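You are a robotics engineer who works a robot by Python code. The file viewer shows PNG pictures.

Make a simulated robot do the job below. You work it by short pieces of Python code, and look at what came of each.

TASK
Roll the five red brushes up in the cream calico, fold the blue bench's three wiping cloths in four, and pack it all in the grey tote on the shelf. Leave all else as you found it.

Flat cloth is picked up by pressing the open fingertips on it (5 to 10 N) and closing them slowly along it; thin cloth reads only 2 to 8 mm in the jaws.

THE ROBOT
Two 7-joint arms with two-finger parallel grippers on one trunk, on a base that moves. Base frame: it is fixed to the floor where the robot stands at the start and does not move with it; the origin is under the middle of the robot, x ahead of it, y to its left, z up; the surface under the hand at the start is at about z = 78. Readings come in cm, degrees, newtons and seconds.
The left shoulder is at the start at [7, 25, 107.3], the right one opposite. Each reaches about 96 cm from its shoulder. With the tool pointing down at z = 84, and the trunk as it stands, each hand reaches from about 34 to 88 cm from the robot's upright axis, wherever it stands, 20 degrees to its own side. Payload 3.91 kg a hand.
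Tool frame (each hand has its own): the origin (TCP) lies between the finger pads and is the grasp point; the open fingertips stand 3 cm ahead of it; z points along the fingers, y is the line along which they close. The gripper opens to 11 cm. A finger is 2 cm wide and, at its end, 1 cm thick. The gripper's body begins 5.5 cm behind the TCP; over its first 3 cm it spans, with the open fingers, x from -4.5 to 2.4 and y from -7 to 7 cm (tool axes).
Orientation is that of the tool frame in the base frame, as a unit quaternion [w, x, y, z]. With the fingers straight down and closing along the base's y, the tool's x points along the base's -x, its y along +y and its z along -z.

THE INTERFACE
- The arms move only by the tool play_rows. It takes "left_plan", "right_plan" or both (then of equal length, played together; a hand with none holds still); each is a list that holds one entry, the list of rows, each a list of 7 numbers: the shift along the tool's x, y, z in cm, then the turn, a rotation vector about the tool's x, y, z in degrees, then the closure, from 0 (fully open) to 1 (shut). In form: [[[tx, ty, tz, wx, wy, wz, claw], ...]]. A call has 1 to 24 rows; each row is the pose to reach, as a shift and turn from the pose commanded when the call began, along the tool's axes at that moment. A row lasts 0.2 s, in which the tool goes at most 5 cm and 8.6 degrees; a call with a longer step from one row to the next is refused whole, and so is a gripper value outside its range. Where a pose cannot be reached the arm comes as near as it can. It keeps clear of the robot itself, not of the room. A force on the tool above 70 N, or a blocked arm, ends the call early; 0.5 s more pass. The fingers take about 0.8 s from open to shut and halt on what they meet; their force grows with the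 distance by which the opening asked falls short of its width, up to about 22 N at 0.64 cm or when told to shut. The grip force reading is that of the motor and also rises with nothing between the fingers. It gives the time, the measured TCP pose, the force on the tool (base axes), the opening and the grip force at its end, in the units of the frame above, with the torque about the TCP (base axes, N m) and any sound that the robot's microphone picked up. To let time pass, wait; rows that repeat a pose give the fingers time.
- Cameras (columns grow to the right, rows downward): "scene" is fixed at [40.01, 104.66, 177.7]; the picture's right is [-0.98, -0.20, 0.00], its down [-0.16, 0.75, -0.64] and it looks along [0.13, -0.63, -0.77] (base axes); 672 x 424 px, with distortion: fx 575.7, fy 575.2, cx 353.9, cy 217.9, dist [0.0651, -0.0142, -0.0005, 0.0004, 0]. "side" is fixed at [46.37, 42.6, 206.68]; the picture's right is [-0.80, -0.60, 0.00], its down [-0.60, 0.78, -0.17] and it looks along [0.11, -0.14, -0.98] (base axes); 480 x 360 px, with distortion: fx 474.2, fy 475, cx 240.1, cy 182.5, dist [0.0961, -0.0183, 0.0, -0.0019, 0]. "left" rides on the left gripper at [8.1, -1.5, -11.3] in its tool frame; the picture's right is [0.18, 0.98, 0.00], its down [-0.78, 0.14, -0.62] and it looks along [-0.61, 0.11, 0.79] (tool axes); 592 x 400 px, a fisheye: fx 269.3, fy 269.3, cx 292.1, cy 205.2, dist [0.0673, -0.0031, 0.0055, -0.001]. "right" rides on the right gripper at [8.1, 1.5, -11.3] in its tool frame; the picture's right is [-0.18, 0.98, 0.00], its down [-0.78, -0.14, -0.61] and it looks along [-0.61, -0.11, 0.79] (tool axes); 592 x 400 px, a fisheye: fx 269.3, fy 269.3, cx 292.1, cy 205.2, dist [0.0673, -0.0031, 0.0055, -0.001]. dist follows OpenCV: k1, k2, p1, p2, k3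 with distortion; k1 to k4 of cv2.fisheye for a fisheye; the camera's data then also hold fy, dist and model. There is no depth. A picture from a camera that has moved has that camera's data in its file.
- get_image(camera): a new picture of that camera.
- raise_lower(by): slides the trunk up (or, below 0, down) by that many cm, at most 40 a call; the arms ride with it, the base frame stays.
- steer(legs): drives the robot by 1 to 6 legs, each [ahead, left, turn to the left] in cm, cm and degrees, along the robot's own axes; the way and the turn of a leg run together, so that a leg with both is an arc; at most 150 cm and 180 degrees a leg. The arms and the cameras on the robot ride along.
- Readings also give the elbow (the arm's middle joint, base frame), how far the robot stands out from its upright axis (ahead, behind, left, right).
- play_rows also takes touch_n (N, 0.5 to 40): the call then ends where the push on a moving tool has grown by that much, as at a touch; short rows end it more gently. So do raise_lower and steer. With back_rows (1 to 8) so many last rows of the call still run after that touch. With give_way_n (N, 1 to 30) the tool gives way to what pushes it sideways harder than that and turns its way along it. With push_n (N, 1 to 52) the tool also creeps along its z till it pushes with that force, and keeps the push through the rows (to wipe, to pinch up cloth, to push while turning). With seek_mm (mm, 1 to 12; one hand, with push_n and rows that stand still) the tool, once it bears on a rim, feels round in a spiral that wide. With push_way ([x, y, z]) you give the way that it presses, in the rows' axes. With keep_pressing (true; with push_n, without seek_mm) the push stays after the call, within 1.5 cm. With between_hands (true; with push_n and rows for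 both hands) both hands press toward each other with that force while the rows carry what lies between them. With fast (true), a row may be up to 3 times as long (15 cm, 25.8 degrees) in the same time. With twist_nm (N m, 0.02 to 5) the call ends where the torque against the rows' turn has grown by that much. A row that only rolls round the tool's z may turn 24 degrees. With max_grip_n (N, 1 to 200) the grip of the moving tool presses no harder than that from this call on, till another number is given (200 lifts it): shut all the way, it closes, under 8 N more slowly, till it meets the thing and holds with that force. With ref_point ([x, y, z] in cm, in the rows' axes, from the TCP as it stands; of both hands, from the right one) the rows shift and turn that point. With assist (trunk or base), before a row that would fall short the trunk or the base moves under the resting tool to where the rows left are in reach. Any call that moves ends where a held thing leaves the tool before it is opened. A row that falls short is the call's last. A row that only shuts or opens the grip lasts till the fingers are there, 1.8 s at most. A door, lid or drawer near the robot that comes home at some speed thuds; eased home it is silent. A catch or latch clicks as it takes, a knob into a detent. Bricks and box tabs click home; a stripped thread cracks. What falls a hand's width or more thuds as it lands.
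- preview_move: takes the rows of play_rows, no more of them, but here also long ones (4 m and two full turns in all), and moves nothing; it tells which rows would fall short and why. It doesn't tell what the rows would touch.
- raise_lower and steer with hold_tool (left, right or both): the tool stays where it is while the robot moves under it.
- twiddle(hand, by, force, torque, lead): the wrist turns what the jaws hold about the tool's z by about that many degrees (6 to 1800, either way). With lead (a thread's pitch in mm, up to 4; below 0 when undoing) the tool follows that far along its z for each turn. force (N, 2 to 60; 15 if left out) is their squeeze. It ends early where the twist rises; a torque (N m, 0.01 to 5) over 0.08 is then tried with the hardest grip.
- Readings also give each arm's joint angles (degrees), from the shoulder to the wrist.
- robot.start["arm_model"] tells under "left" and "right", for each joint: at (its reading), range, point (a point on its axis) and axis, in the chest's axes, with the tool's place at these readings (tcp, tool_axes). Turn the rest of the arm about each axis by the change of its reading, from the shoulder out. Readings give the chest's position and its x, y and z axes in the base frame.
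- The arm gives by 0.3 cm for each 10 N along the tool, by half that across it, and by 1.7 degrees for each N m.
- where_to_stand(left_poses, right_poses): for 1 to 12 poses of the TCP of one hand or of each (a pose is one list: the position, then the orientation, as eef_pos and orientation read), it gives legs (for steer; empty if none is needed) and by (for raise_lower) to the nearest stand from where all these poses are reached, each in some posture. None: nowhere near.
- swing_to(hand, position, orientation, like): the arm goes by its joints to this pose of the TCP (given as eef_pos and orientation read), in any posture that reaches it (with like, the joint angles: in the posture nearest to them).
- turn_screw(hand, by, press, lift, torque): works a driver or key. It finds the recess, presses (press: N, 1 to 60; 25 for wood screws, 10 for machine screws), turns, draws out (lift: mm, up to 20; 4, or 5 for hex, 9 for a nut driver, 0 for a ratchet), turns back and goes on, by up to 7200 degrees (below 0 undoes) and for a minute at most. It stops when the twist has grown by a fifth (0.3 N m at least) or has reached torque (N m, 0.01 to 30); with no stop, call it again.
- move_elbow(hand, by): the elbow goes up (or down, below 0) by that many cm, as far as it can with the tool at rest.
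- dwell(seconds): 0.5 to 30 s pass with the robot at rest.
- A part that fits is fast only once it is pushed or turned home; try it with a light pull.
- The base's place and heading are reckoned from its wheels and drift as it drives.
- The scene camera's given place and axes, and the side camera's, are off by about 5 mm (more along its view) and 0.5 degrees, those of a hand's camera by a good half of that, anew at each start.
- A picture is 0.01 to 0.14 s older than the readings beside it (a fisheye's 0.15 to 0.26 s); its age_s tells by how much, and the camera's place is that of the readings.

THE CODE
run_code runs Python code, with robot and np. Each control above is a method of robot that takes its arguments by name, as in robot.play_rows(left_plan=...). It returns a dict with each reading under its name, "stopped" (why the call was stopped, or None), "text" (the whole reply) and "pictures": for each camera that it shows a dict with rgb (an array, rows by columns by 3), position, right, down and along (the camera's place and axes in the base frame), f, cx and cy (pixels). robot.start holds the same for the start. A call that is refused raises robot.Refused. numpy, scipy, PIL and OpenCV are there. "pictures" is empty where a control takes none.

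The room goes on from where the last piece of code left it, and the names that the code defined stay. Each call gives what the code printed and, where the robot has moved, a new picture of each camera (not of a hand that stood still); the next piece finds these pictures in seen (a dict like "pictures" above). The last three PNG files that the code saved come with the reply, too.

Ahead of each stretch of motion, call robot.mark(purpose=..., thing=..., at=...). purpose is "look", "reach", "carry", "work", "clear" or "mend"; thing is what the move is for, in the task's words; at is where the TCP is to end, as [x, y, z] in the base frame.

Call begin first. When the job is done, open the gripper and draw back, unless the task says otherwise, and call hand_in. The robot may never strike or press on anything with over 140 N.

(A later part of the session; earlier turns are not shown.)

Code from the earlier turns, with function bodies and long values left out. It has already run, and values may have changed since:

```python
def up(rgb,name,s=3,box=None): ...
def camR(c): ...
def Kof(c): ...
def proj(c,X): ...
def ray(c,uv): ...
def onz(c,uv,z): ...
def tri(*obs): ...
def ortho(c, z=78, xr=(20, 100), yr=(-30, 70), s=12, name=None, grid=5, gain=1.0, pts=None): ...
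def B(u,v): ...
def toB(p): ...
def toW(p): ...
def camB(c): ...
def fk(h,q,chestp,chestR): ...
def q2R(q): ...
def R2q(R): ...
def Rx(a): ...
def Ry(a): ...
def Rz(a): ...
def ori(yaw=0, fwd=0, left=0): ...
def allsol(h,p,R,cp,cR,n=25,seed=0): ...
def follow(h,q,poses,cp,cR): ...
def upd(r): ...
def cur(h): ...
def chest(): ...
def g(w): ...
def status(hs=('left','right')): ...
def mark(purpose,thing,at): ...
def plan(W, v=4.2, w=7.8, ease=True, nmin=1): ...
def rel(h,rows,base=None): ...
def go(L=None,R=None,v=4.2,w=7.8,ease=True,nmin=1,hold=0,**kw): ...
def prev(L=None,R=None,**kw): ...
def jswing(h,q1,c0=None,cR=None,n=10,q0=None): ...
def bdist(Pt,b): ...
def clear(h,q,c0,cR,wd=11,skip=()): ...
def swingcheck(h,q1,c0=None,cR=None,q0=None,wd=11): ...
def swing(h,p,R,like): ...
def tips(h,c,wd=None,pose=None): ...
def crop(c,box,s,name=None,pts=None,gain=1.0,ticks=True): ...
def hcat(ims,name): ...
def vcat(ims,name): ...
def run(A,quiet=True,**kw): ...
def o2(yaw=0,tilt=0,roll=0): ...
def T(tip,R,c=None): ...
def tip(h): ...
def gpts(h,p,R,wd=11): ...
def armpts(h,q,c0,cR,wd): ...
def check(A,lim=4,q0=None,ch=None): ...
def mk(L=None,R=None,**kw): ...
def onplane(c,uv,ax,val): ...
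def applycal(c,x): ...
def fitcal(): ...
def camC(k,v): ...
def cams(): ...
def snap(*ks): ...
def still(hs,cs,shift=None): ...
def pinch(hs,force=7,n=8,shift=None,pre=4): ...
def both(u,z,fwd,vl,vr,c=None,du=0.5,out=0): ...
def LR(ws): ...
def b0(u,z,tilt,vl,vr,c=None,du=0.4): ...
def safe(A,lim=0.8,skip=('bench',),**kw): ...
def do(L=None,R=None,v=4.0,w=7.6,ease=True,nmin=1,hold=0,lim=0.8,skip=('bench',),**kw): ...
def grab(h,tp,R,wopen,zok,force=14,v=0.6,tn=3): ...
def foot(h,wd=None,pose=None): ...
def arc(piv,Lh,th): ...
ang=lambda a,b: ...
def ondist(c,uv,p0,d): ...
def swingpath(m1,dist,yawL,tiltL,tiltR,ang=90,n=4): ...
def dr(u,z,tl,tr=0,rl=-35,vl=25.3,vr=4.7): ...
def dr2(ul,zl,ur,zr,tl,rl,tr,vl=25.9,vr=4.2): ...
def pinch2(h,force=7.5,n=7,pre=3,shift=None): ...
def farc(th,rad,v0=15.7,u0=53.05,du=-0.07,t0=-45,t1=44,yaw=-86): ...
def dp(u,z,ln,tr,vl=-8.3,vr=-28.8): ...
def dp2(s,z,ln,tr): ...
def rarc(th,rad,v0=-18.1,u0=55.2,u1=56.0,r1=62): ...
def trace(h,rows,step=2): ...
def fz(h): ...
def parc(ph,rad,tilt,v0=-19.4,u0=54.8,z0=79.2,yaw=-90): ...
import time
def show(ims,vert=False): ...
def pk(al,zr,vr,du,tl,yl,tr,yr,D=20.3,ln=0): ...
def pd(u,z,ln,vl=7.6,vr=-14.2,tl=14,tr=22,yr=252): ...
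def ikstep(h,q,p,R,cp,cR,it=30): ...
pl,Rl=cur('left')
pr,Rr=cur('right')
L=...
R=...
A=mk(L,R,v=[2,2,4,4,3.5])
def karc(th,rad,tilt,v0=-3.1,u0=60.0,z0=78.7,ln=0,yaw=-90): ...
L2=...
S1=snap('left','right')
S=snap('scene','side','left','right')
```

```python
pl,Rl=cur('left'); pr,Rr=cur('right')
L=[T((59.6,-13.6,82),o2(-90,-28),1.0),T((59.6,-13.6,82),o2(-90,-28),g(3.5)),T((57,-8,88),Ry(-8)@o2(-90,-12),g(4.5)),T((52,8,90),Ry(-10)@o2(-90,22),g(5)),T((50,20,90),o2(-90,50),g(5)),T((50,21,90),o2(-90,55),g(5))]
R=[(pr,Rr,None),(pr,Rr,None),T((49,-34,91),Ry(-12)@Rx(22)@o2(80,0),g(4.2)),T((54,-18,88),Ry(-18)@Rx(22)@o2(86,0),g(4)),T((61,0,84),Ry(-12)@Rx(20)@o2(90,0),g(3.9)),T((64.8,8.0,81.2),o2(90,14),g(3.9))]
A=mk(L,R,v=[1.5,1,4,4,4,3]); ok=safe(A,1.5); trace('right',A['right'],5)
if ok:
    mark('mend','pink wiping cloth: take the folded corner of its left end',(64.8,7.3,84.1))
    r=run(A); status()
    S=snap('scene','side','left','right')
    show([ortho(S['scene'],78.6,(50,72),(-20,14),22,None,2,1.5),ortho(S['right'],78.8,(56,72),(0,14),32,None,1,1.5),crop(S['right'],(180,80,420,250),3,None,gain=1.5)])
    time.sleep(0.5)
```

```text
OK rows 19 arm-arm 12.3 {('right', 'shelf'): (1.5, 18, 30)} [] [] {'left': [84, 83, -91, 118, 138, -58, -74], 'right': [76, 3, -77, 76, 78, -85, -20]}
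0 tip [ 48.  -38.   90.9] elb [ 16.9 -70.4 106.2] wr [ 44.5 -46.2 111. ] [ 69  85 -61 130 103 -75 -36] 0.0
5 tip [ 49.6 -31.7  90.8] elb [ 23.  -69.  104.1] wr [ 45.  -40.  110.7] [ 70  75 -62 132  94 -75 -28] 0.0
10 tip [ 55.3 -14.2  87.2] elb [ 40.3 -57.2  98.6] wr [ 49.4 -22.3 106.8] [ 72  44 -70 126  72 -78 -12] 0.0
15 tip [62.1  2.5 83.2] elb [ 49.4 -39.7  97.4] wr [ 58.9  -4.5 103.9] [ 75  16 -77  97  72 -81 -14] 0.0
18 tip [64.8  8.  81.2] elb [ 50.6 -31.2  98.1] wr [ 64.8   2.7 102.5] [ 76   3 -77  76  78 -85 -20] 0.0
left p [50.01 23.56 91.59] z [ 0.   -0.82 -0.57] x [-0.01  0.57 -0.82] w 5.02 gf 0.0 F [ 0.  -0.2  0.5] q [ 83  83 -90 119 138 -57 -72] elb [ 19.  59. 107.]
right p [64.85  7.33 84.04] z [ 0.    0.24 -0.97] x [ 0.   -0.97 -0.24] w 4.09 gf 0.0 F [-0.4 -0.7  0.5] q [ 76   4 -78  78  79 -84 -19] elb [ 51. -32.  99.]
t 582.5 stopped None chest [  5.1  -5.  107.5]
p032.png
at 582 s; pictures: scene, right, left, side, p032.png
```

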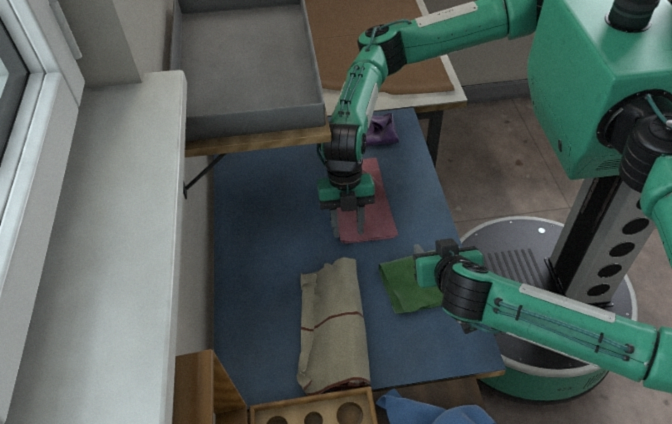

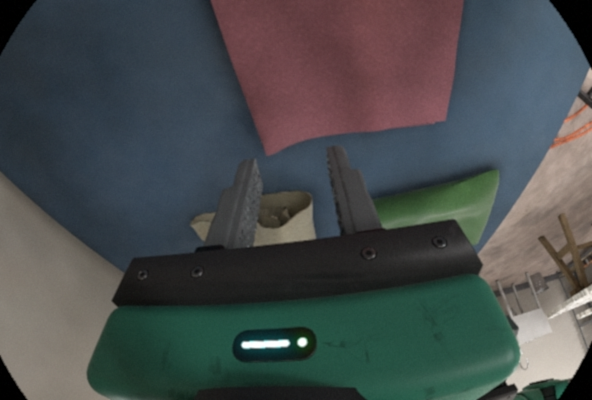

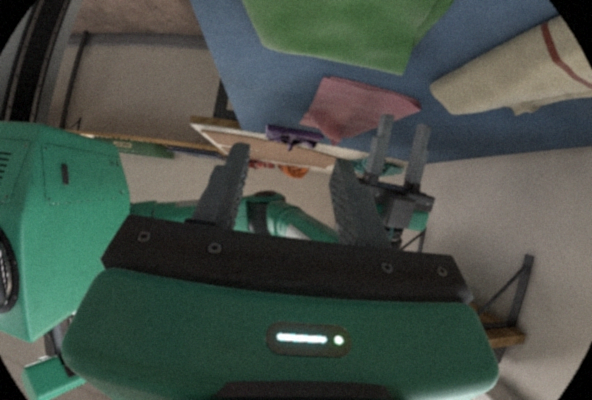

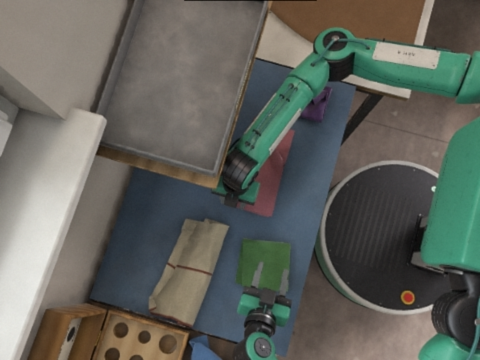

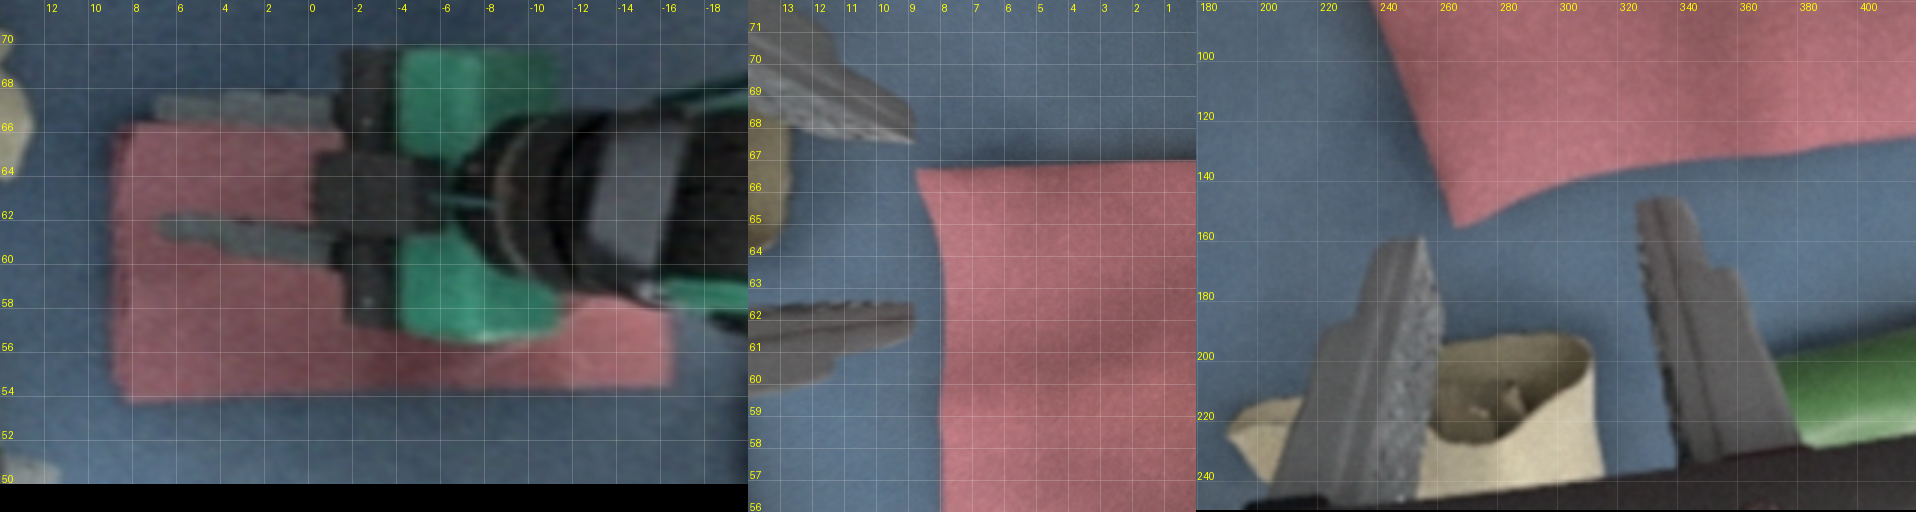

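```python
r=do(None,[T((65.2,7.2,79.4),o2(90,5),g(4.1))],v=2.0); status(['right'])
mark('work','pinch pink wiping cloth at its folded corner',(65.2,7,81.4))
r=pinch2('right',6.5+max(-1,min(2,fz('right'))),5,pre=2); status(['right']); print(tip('right'))
S1=snap('right','left')
mark('work','fold pink wiping cloth in four: raise its end',(53,5,99))
W=[T((63.5,7.0,83.5),Ry(-14)@o2(90,14),1.0),T((59,6.5,89),Ry(-20)@o2(90,22),1.0),T((54,6,95.5),Ry(-10)@o2(90,28),1.0)]
r=do(None,W,v=2.2,hold=2,lim=1.2); status(['right'])
S=snap('scene','side','left','right')
show([crop(S1['right'],(200,80,400,250),4,None,gain=1.5),crop(S['left'],(200,40,440,260),3.5,None,gain=1.5)])
show([crop(S['scene'],(330,130,440,260),6.5,None,gain=1.5),crop(S['side'],(235,115,325,235),7,None,gain=1.4)])
time.sleep(0.5)
```

```text
OK rows 3 arm-arm 13.5 {('right', 'shelf'): (1.8, 0, 30)} [] [] {'right': [78, 1, -82, 72, 78, -89, -20]}
right p [65.27  6.85 82.42] z [-0.    0.08 -1.  ] x [-0.   -1.   -0.08] w 4.09 gf 0.0 F [-0.1 -0.3  0.6] q [ 78   1 -82  73  78 -89 -19] elb [ 51. -29. 100.]
t 583.4 stopped None chest [  5.1  -5.  107.5]
right p [65.26  6.88 81.42] z [ 0.01  0.09 -1.  ] x [-0.   -1.   -0.09] w 0.36 gf 9.2 F [ 0.7 -1.4  7. ] q [ 77   1 -82  73  77 -88 -19] elb [ 51. -29.  99.]
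t 591.2 stopped None chest [  5.   -5.  107.5]
[65.28  7.16 78.43]
OK rows 13 arm-arm 13.4 {} [] [] {'right': [81, 15, -70, 110, 78, -82, -1]}
right p [53.66  4.67 97.88] z [ 0.15  0.47 -0.87] x [ 0.08 -0.88 -0.46] w 0.34 gf 8.4 F [-0.9 -1.1  1.5] q [ 81  15 -69 110  78 -83  -1] elb [ 50. -39. 102.]
t 594.0 stopped None chest [  5.   -5.  107.4]
p033.png
p034.png
at 595 s; pictures: scene, right, side, p033.png, p034.png
```

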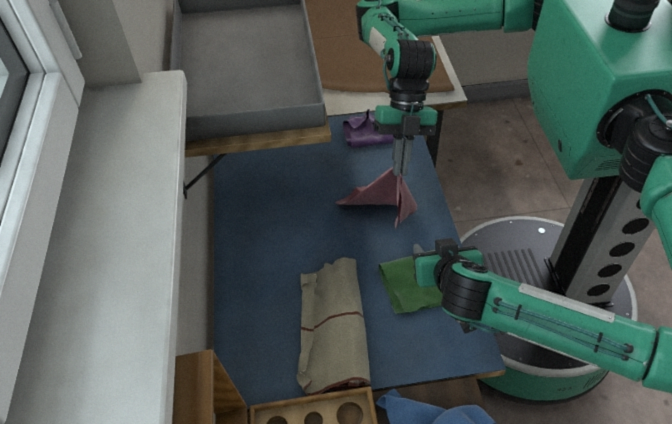

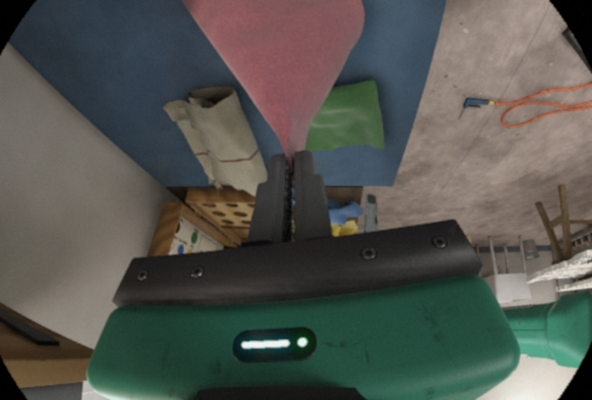

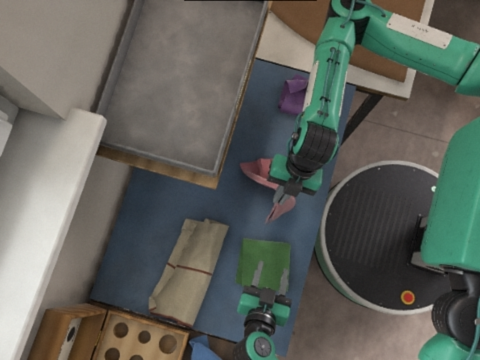

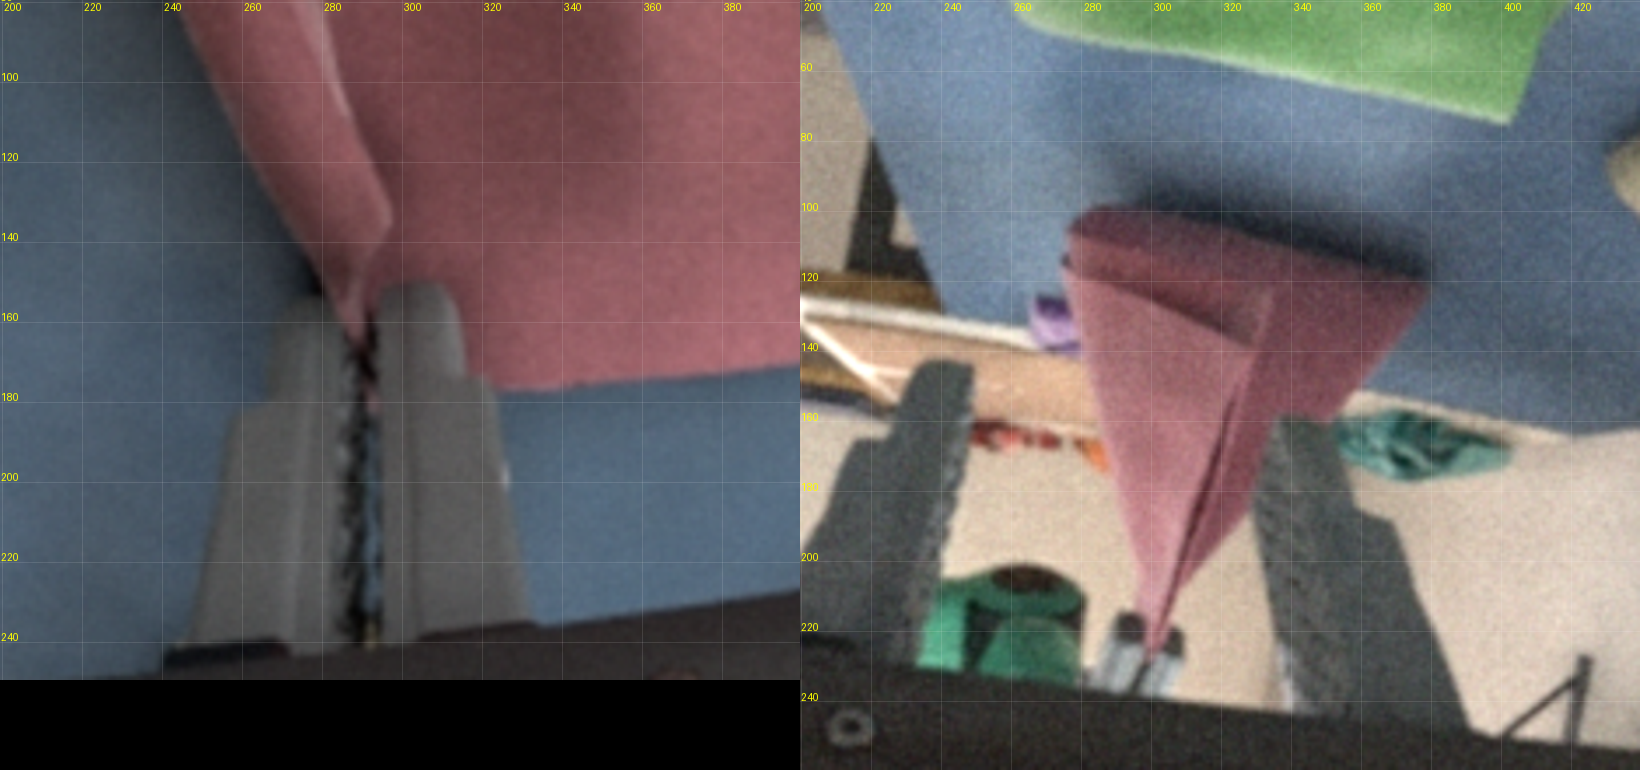

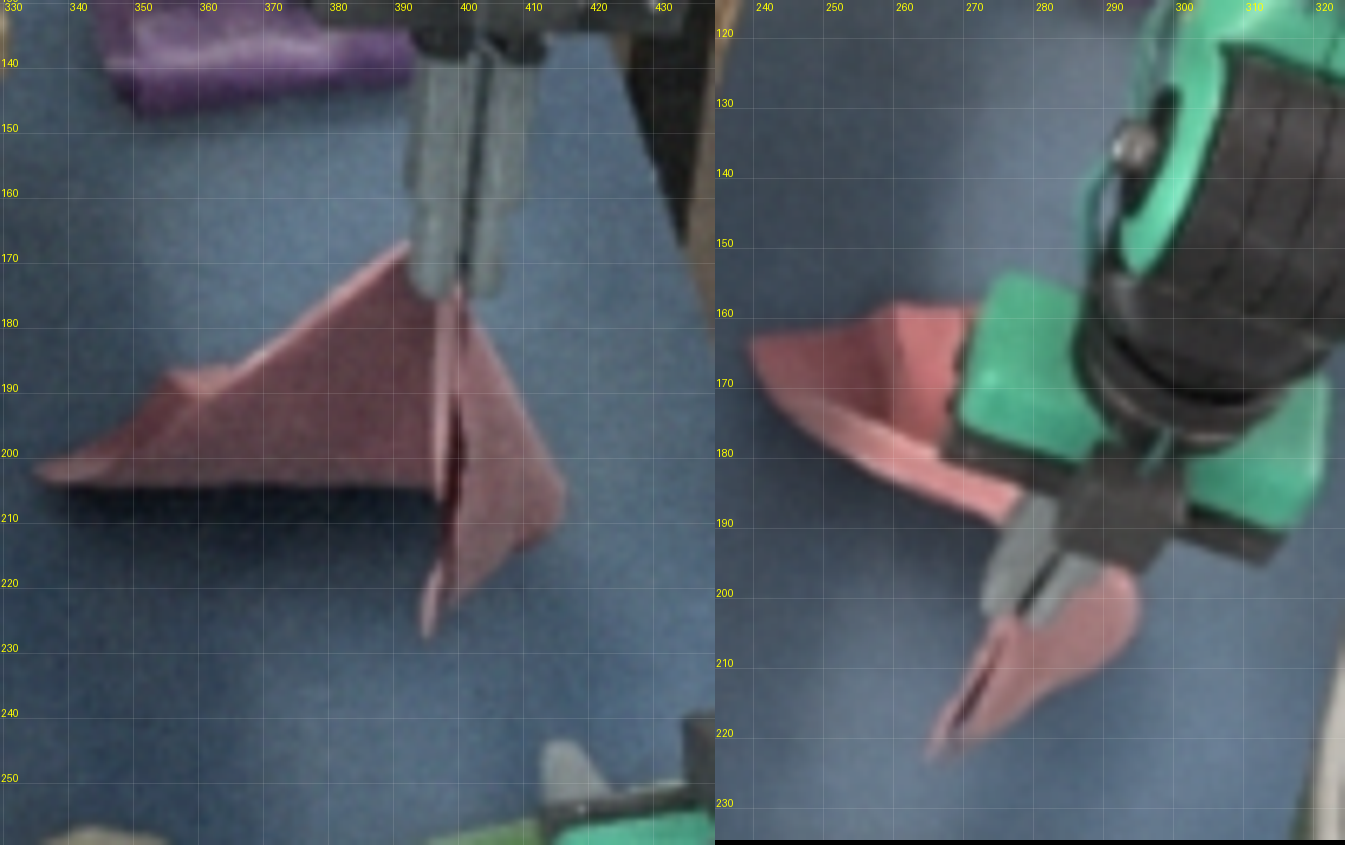

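```python
Ct=tri((S['scene'],(398,223)),(S['left'],(329,139)),(S['side'],(268,221))); print('top',Ct,tri((S['left'],(329,139)),(S['side'],(268,221))))
Cb=tri((S['scene'],(395,228)),(S['left'],(335,120)),(S['side'],(265,223))); print('bot',Cb,tri((S['left'],(335,120)),(S['side'],(265,223))))
Hn=tri((S['scene'],(416,206)),(S['left'],(275,114)),(S['side'],(295,201))); print('bend',Hn)
print(tip('right'))
show([crop(S['left'],(260,90,380,235),7,None,gain=1.7),ortho(S['side'],85.5,(46,62),(-2,14),50,None,1,1.4)])
time.sleep(0.5)
```

```text
top (array([54.38, 10.5 , 85.36]), [0.04, 0.13, 0.09]) (array([54.35, 10.52, 85.37]), [0.11, 0.11])
bot (array([54.83, 10.74, 83.51]), [0.41, 0.34, 0.36]) (array([54.74, 10.99, 83.38]), [0.25, 0.25])
bend (array([48.7 ,  2.97, 81.54]), [0.17, 0.35, 0.27])
[54.1   6.07 95.26]
p035.png
at 595 s; pictures: p035.png
```

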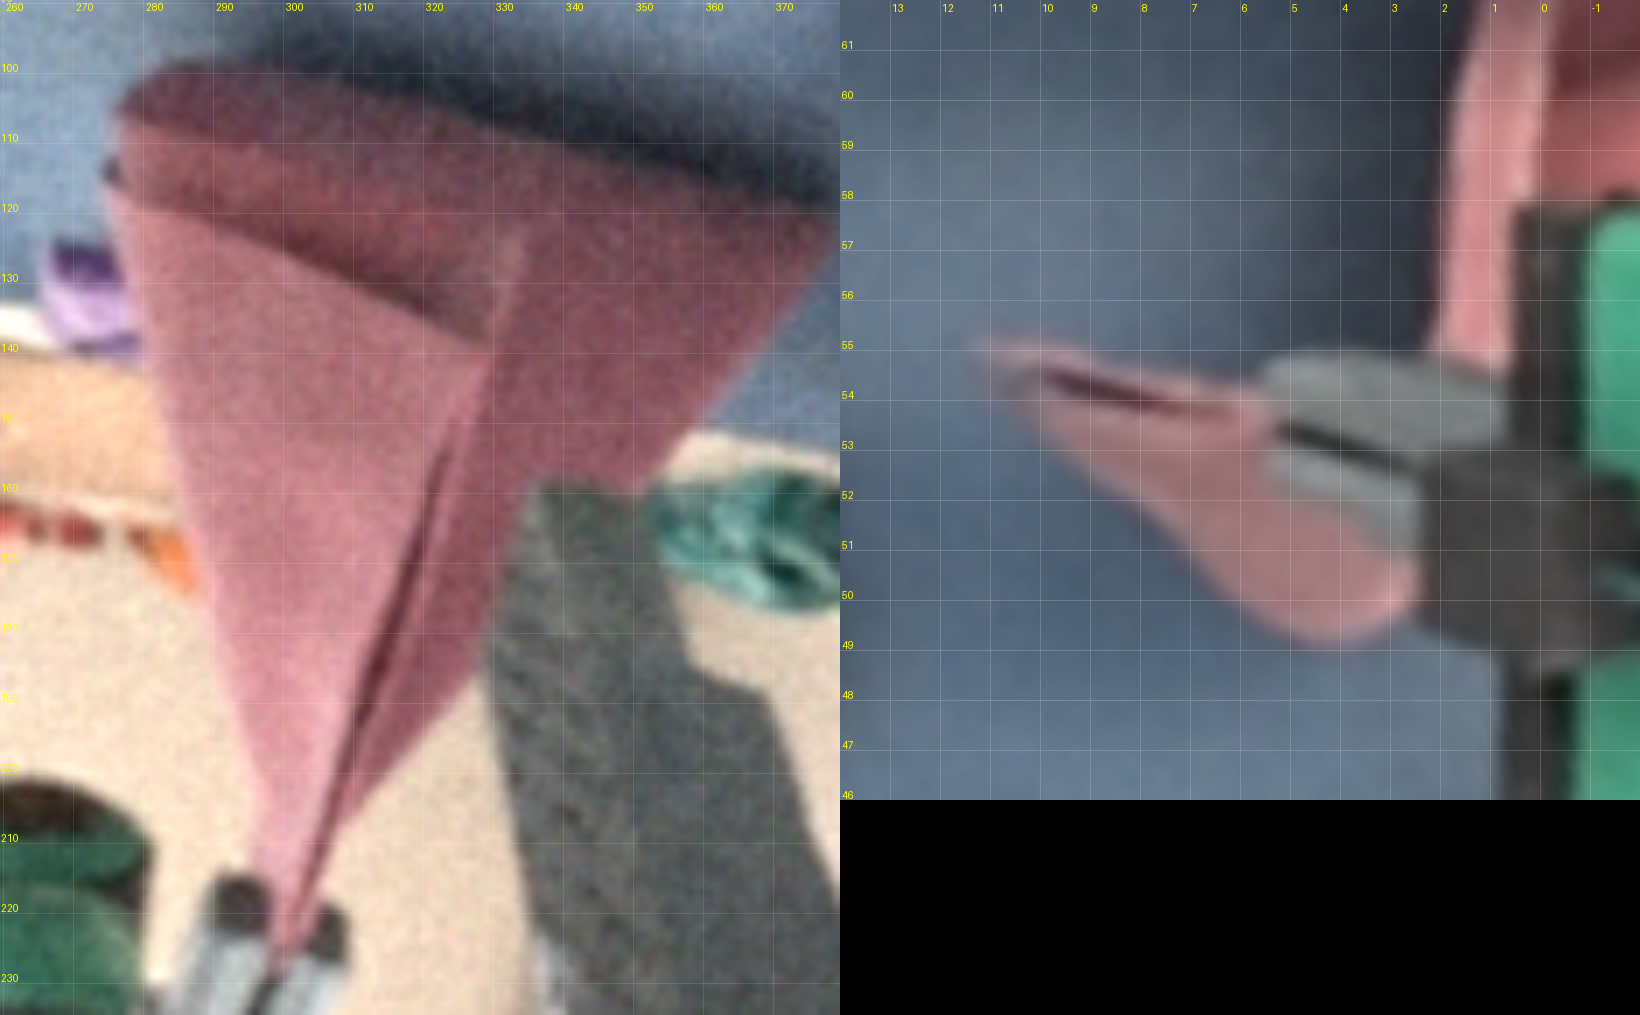

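```python
mark('reach','pink wiping cloth, both loose corners',(54.5,10.8,86.3))
Rl=o2(-110,62)
r=do([T((55.6,14.5,86.6),o2(-106,60),g(3.6)),T((53.5,8.2,84.9),Rl,g(3.6))],None,v=2.0); status(['left'])
S1=snap('left')
mark('work','grip pink wiping cloth, both loose corners',(54.5,10.8,86.3))
r=run(still(['left'],{'left':[(1.0,0)]})); status(['left'])
S=snap('scene','side','left','right')
show([crop(S1['left'],(200,80,380,250),4,None,gain=1.8),crop(S['left'],(200,80,380,250),4,None,gain=1.8),crop(S['side'],(235,165,315,245),7,None,gain=1.4)])
time.sleep(0.5)
```

```text
OK rows 10 arm-arm 8.1 {} [] [] {'left': [76, 57, -91, 105, 143, -61, -86]}
left p [54.31 10.63 86.35] z [-0.3  -0.83 -0.47] x [ 0.17  0.44 -0.88] w 3.76 gf 0.1 F [0.1 0.1 0. ] q [ 78  58 -92 106 143 -60 -86] elb [ 34.  52. 103.]
t 597.2 stopped None chest [  5.1  -5.1 107.5]
left p [54.3  10.65 86.34] z [-0.31 -0.83 -0.47] x [ 0.17  0.44 -0.88] w 0.27 gf 21.9 F [ 0.4 -0.1  0.1] q [ 78  58 -92 106 143 -60 -86] elb [ 34.  52. 103.]
t 598.2 stopped None chest [  5.1  -5.1 107.5]
p036.png
at 598 s; pictures: scene, left, side, p036.png
```

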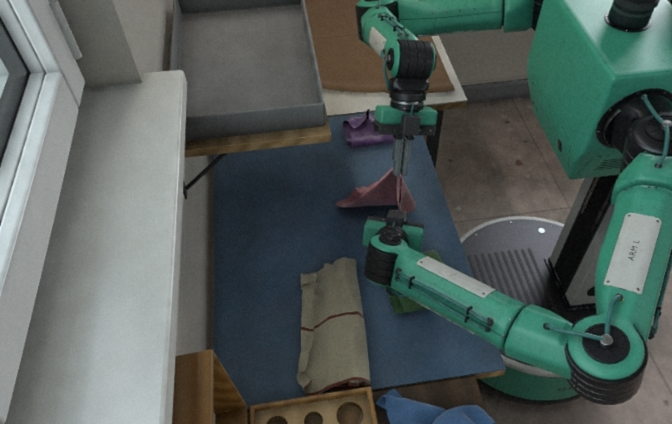

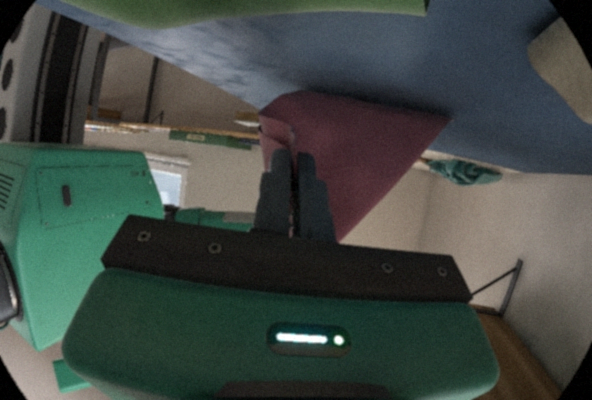

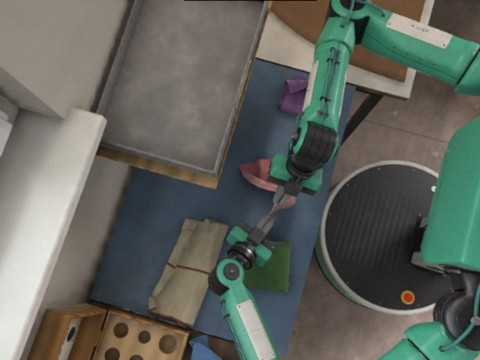

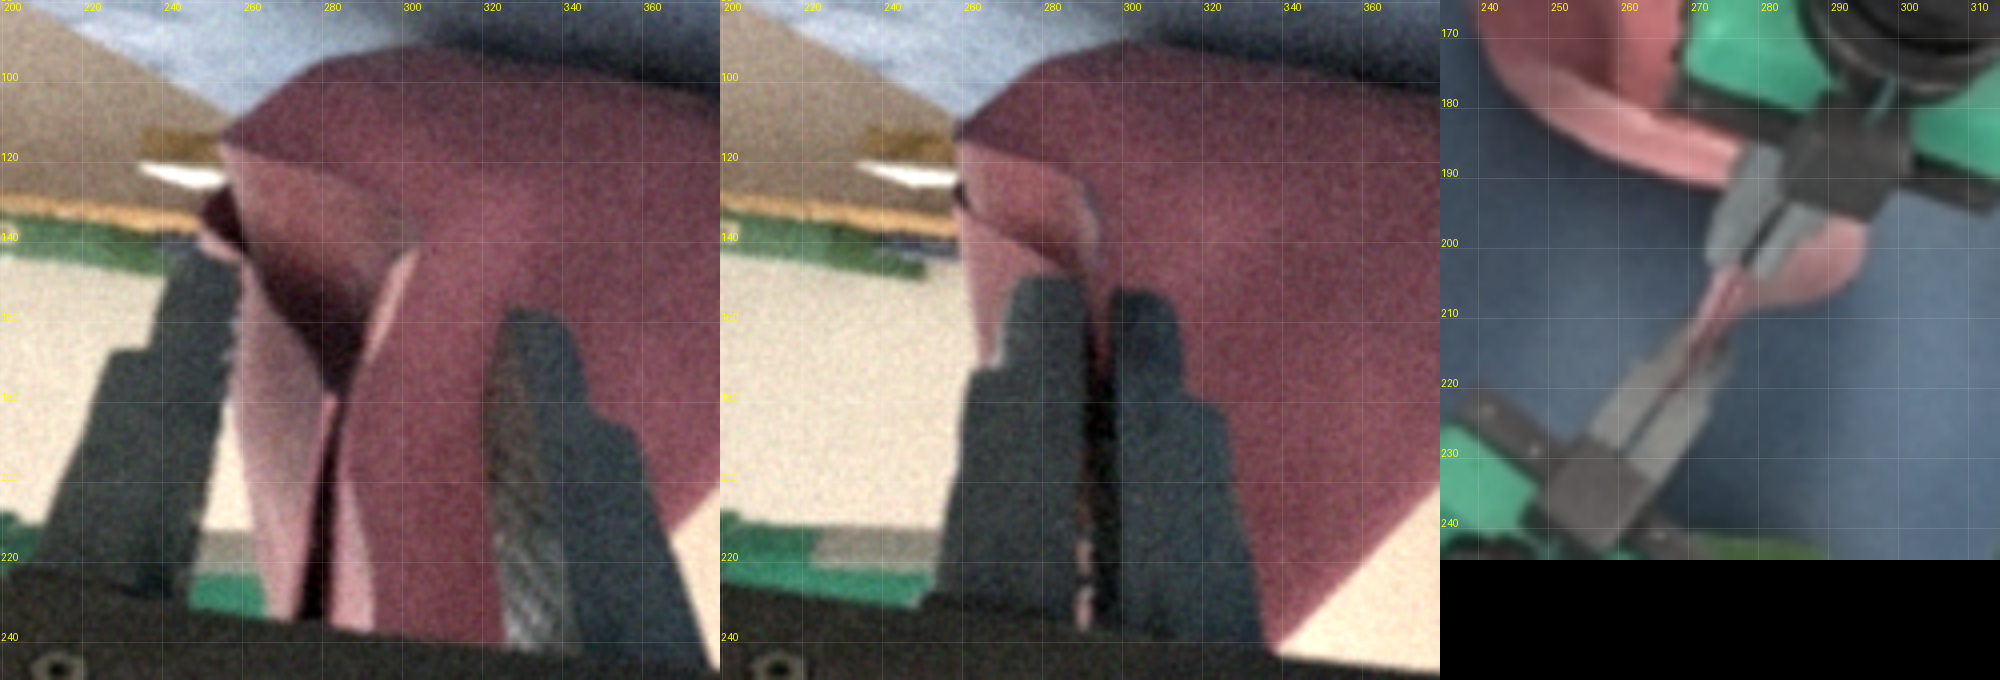

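```python
def ancL(p,R): return p+3*R[:,2]-2.3*R[:,2]-1.0*R[:,0]
D0=np.linalg.norm(ancL(*cur('left'))-tip('right')); print(D0,ancL(*cur('left'))-tip('right'))
def pq(pr,al,tl,yl,tr,ln,D,du=-0.4,dz=0):
    pr=np.array(pr,float); a=np.radians(al); an=pr+[du,D*np.sin(a),-D*np.cos(a)+dz]
    Rl=Ry(-ln)@o2(yl,tl)
    return T(an+2.3*Rl[:,2]+Rl[:,0],Rl,1.0),T(pr,Ry(-ln)@o2(90,tr),1.0)
L,R=LR([pq((53,2,99.5),45,48,-103,34,8,D0-0.4,du=-0.1),pq((51,-3.5,104.5),70,34,-96,41,7,D0-0.4),pq((49.5,-7.5,107),90,24,-90,46,6,D0-0.2)])
mark('work','fold pink wiping cloth in four: hang it by its end',(49,-3,109))
r=do(L,R,v=2.4,w=6,hold=4); status()
S=snap('scene','side','left','right')
show([crop(S['scene'],(350,40,480,220),4.5,None,gain=1.5),crop(S['left'],(150,0,420,250),3.3,None,gain=1.5),crop(S['side'],(270,100,370,220),5,None,gain=1.4)])
time.sleep(0.5)
```

```text
9.110549529361782 [-0.16  3.56 -8.38]
OK rows 15 arm-arm 7.8 {} [] [] {'left': [121, 44, -96, 123, 116, -67, -13], 'right': [76, 37, -47, 124, 99, -78, -7]}
left p [ 49.11   2.38 107.22] z [ 0.1  -0.4  -0.91] x [ 0.04  0.92 -0.4 ] w 0.27 gf 22.4 F [ 0.4 -3.6 -0.7] q [122  44 -97 123 116 -66 -12] elb [ 38.  46. 123.]
right p [ 49.29  -9.72 109.12] z [ 0.07  0.72 -0.69] x [ 0.08 -0.69 -0.72] w 0.34 gf 8.6 F [-1.7  2.6  2.6] q [ 76  37 -47 125 100 -78  -7] elb [ 44. -53. 101.]
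t 601.3 stopped None chest [  5.1  -5.2 107.6]
p037.png
at 602 s; pictures: scene, right, left, side, p037.png
```

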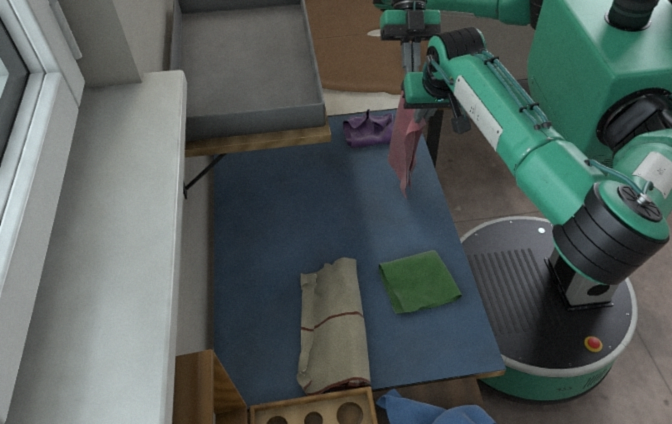

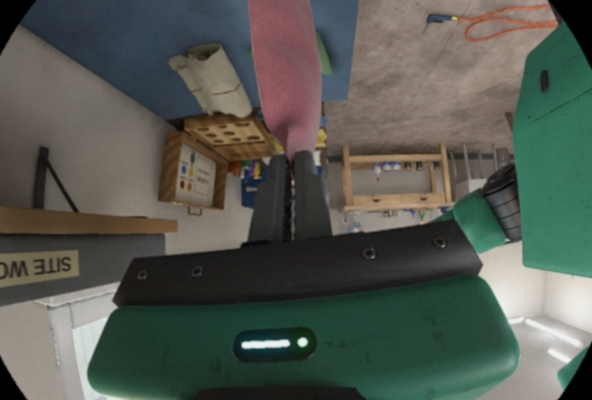

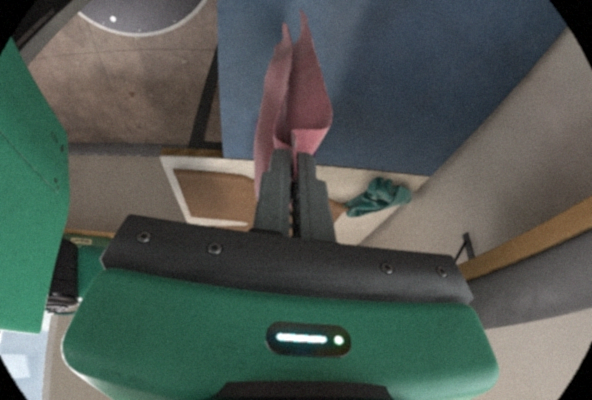

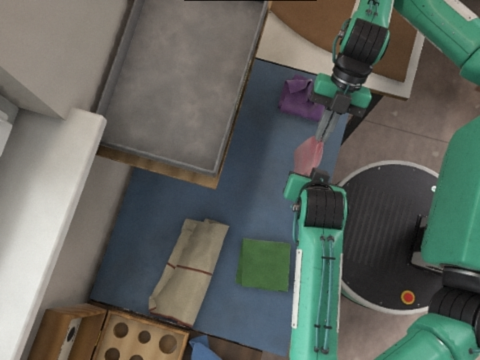

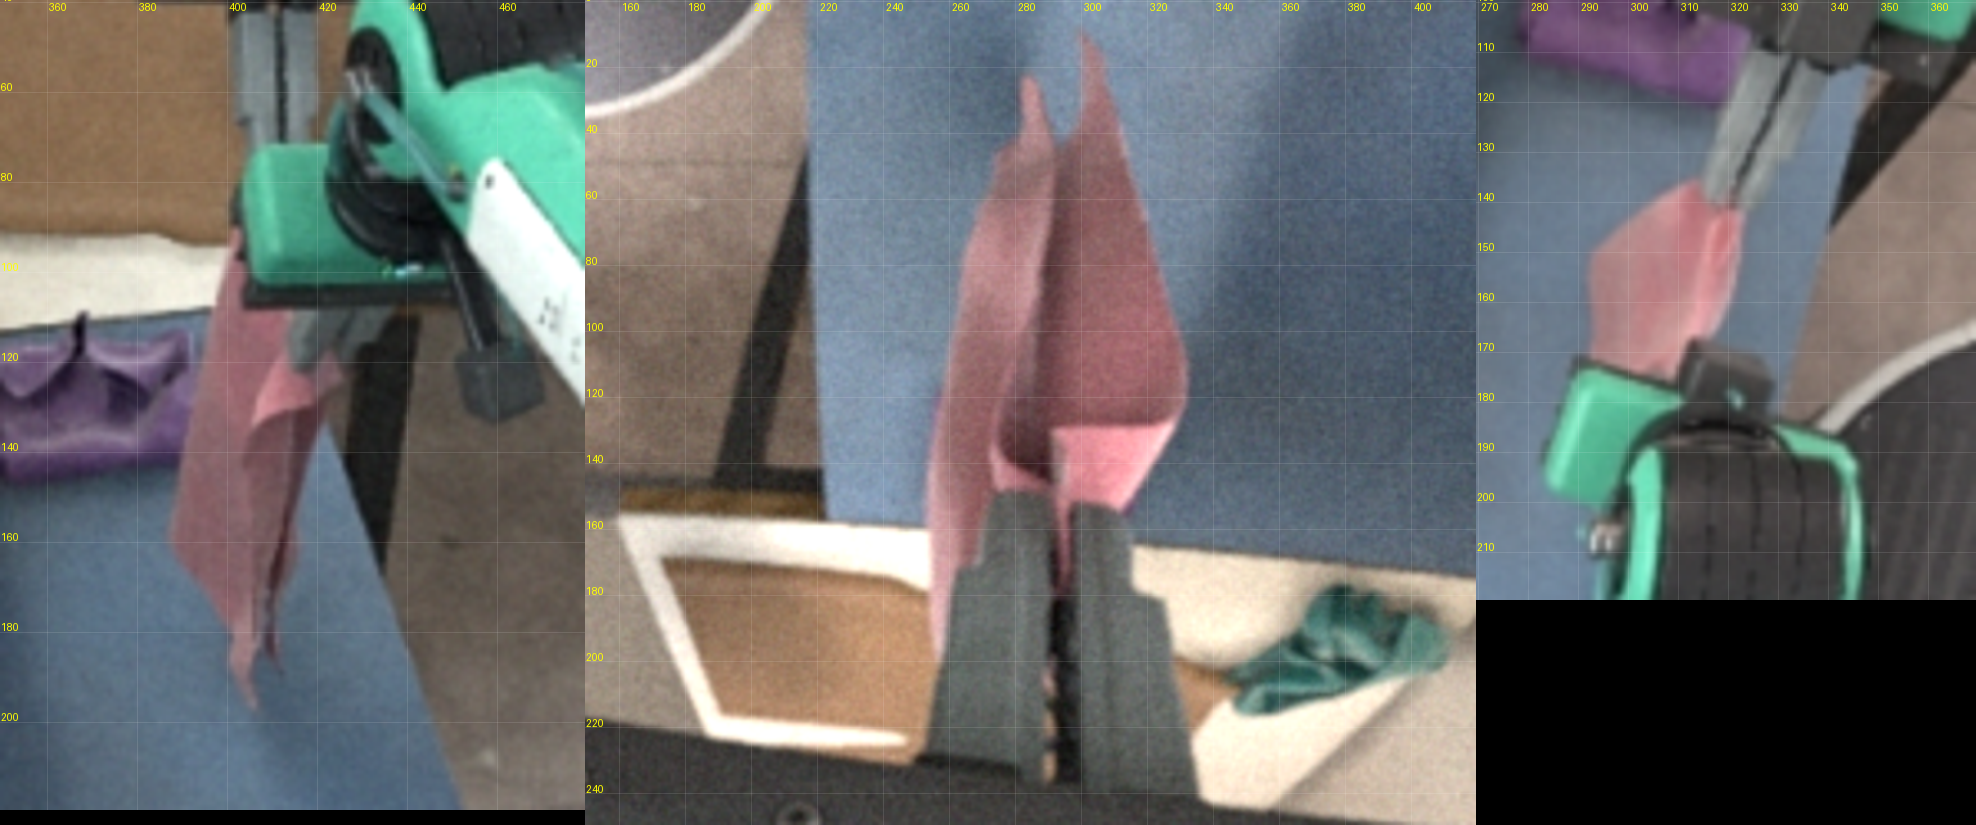

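```python
Dk=D0-0.65
L,R=LR([pq((47.5,-7.2,104),90,24,-90,44,6,Dk),pq((54,-7.2,98.5),90,24,-90,42,14,Dk),pq((62,-7.2,92.5),90,24,-90,40,28,Dk),pq((68,-7.2,89),90,24,-90,38,42,Dk)])
mark('work','fold pink wiping cloth in four: lay its lower half',(66,-3,90))
r=do(L,R,v=2.2,w=6); status()
S=snap('scene','side','left','right')
show([ortho(S['side'],78.7,(44,70),(-16,12),22,None,2,1.3),crop(S['left'],(30,40,400,290),2.4,None,gain=1.5)])
show([crop(S['right'],(200,0,592,290),2.4,None,gain=1.5),crop(S['scene'],(310,140,440,240),6,None,gain=1.5)])
time.sleep(0.5)
```

```text
OK rows 15 arm-arm 7.2 {} [] [] {'left': [100, 40, -111, 114, 48, -43, -2], 'right': [60, 36, -62, 113, 53, -55, -35]}
left p [67.42  2.35 89.18] z [ 0.6  -0.41 -0.68] x [ 0.27  0.91 -0.31] w 0.27 gf 21.9 F [ 0.4 -2.2 -0.1] q [ 100   40 -111  114   48  -43   -2] elb [ 43.  44. 112.]
right p [66.42 -9.21 90.77] z [ 0.53  0.61 -0.59] x [ 0.41 -0.79 -0.45] w 0.34 gf 8.4 F [-1.7  1.1  2.5] q [ 60  37 -62 113  54 -56 -35] elb [ 41. -53.  92.]
t 605.9 stopped None chest [  5.1  -5.2 107.5]
p038.png
p039.png
at 606 s; pictures: scene, right, left, side, p038.png, p039.png
```

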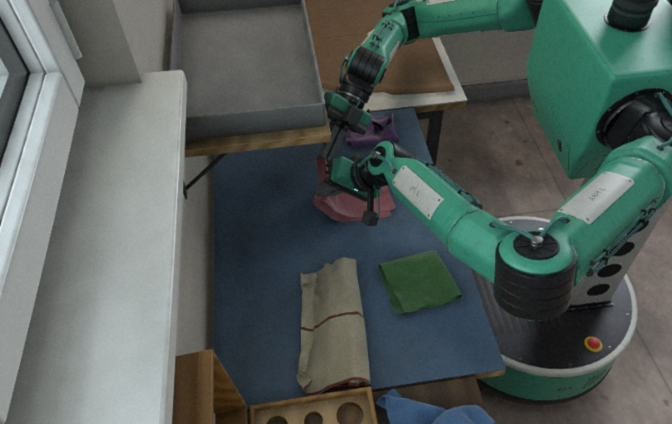

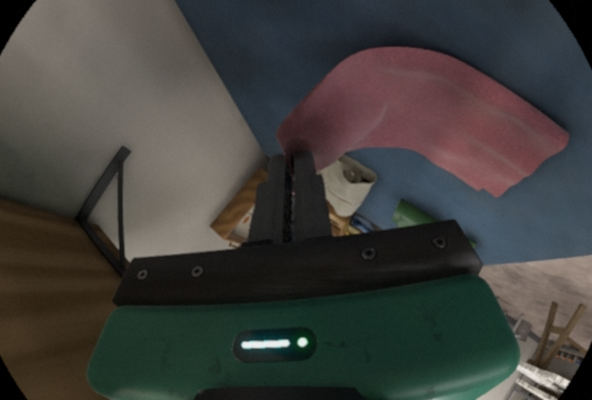

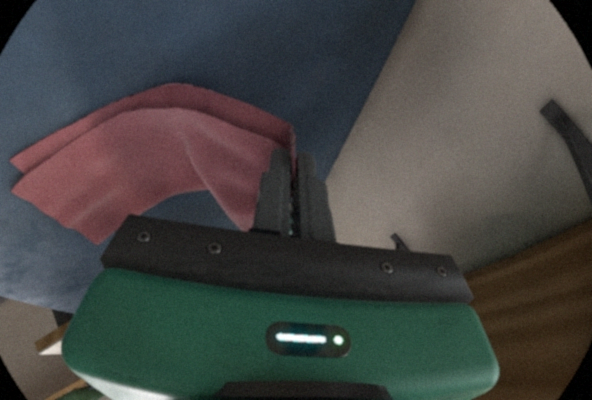

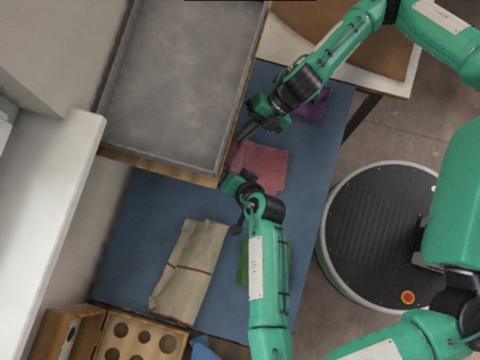

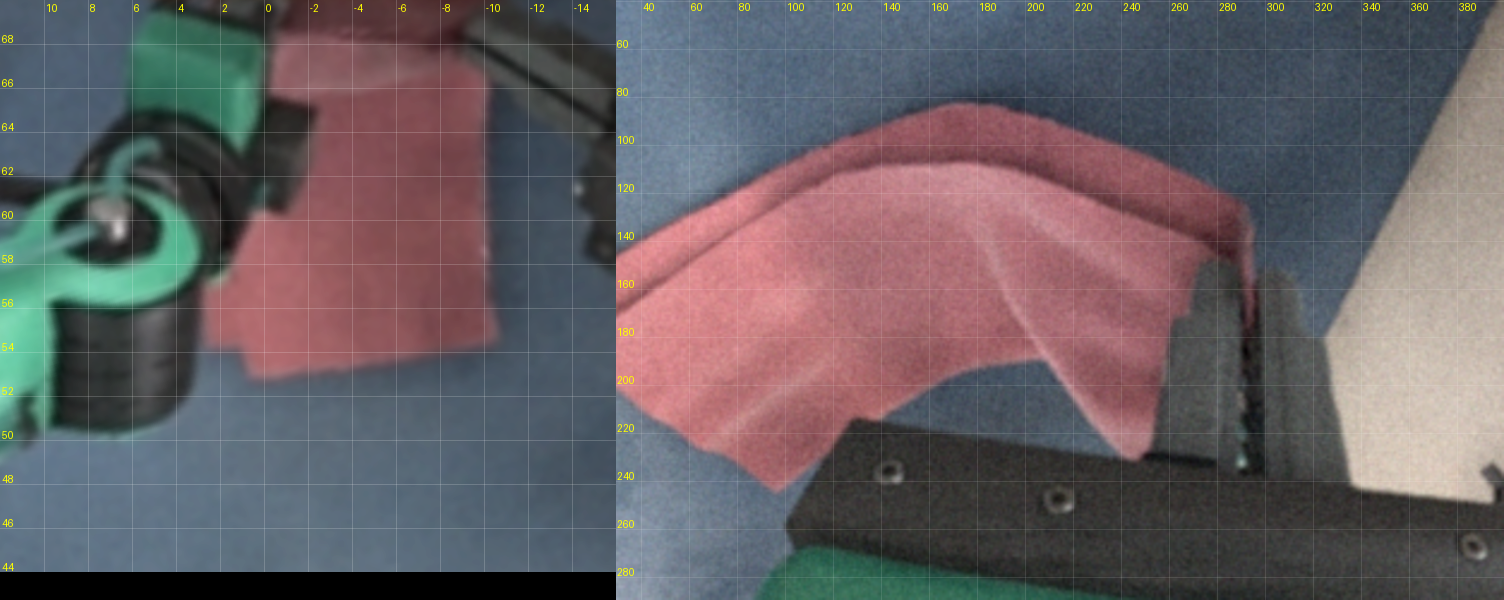

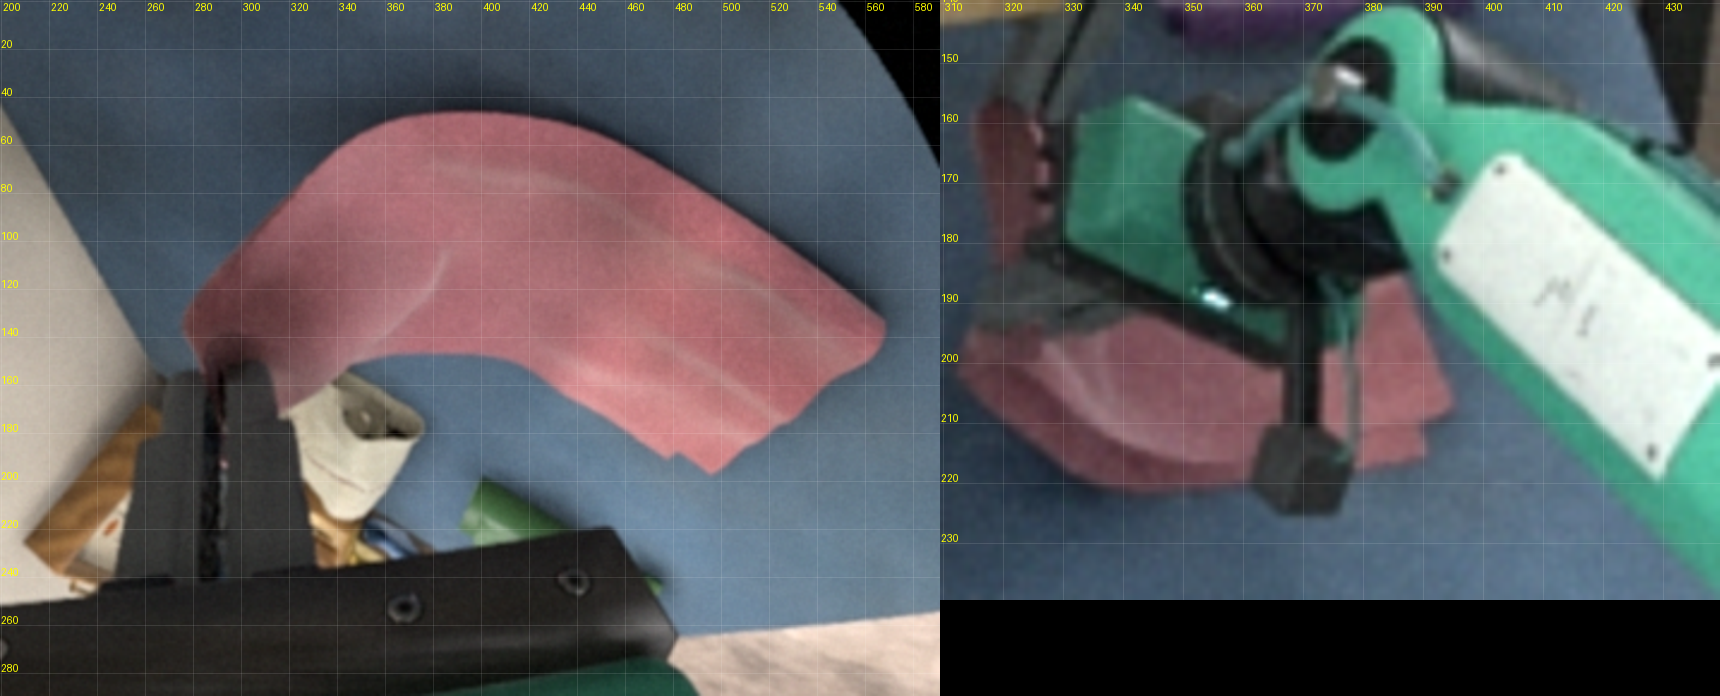

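```python
L,R=LR([pq((62,-7.4,87.6),90,24,-90,36,42,Dk-0.2,du=-1.0,dz=0.5),pq((55.9,-7.9,81.2),90,24,-90,33,42,8.0,du=-1.7,dz=1.2)])
mark('work','fold pink wiping cloth in four',(54,-3.5,83))
r=do(L,R,v=1.8,w=6); status(); print(tip('left'),tip('right'))
S=snap('scene','side','left','right')
show([ortho(S['side'],79,(46,70),(-16,12),22,None,2,1.3),crop(S['left'],(130,40,450,260),2.6,None,gain=1.5),crop(S['right'],(150,20,470,260),2.2,None,gain=1.5)])
time.sleep(0.5)
```

```text
OK rows 10 arm-arm 6.3 {('right', 'white'): (1.4, 9, 38)} [] [] {'left': [88, 42, -112, 133, 24, -58, 16], 'right': [48, 40, -67, 131, 30, -63, -19]}
left p [54.03  1.36 82.38] z [ 0.61 -0.41 -0.68] x [ 0.28  0.91 -0.3 ] w 0.27 gf 21.9 F [ 0.7 -1.9 -0.4] q [  87   42 -111  133   23  -58   16] elb [ 43.  45. 105.]
right p [54.24 -9.57 82.98] z [ 0.57  0.54 -0.62] x [ 0.36 -0.84 -0.4 ] w 0.34 gf 8.5 F [-1.8  1.5  3.1] q [ 47  41 -67 131  30 -62 -20] elb [ 35. -55.  87.]
t 608.5 stopped None chest [  5.   -5.2 107.6]
[55.87  0.13 80.35] [55.93 -7.94 81.12]
p040.png
at 608 s; pictures: scene, right, left, side
```

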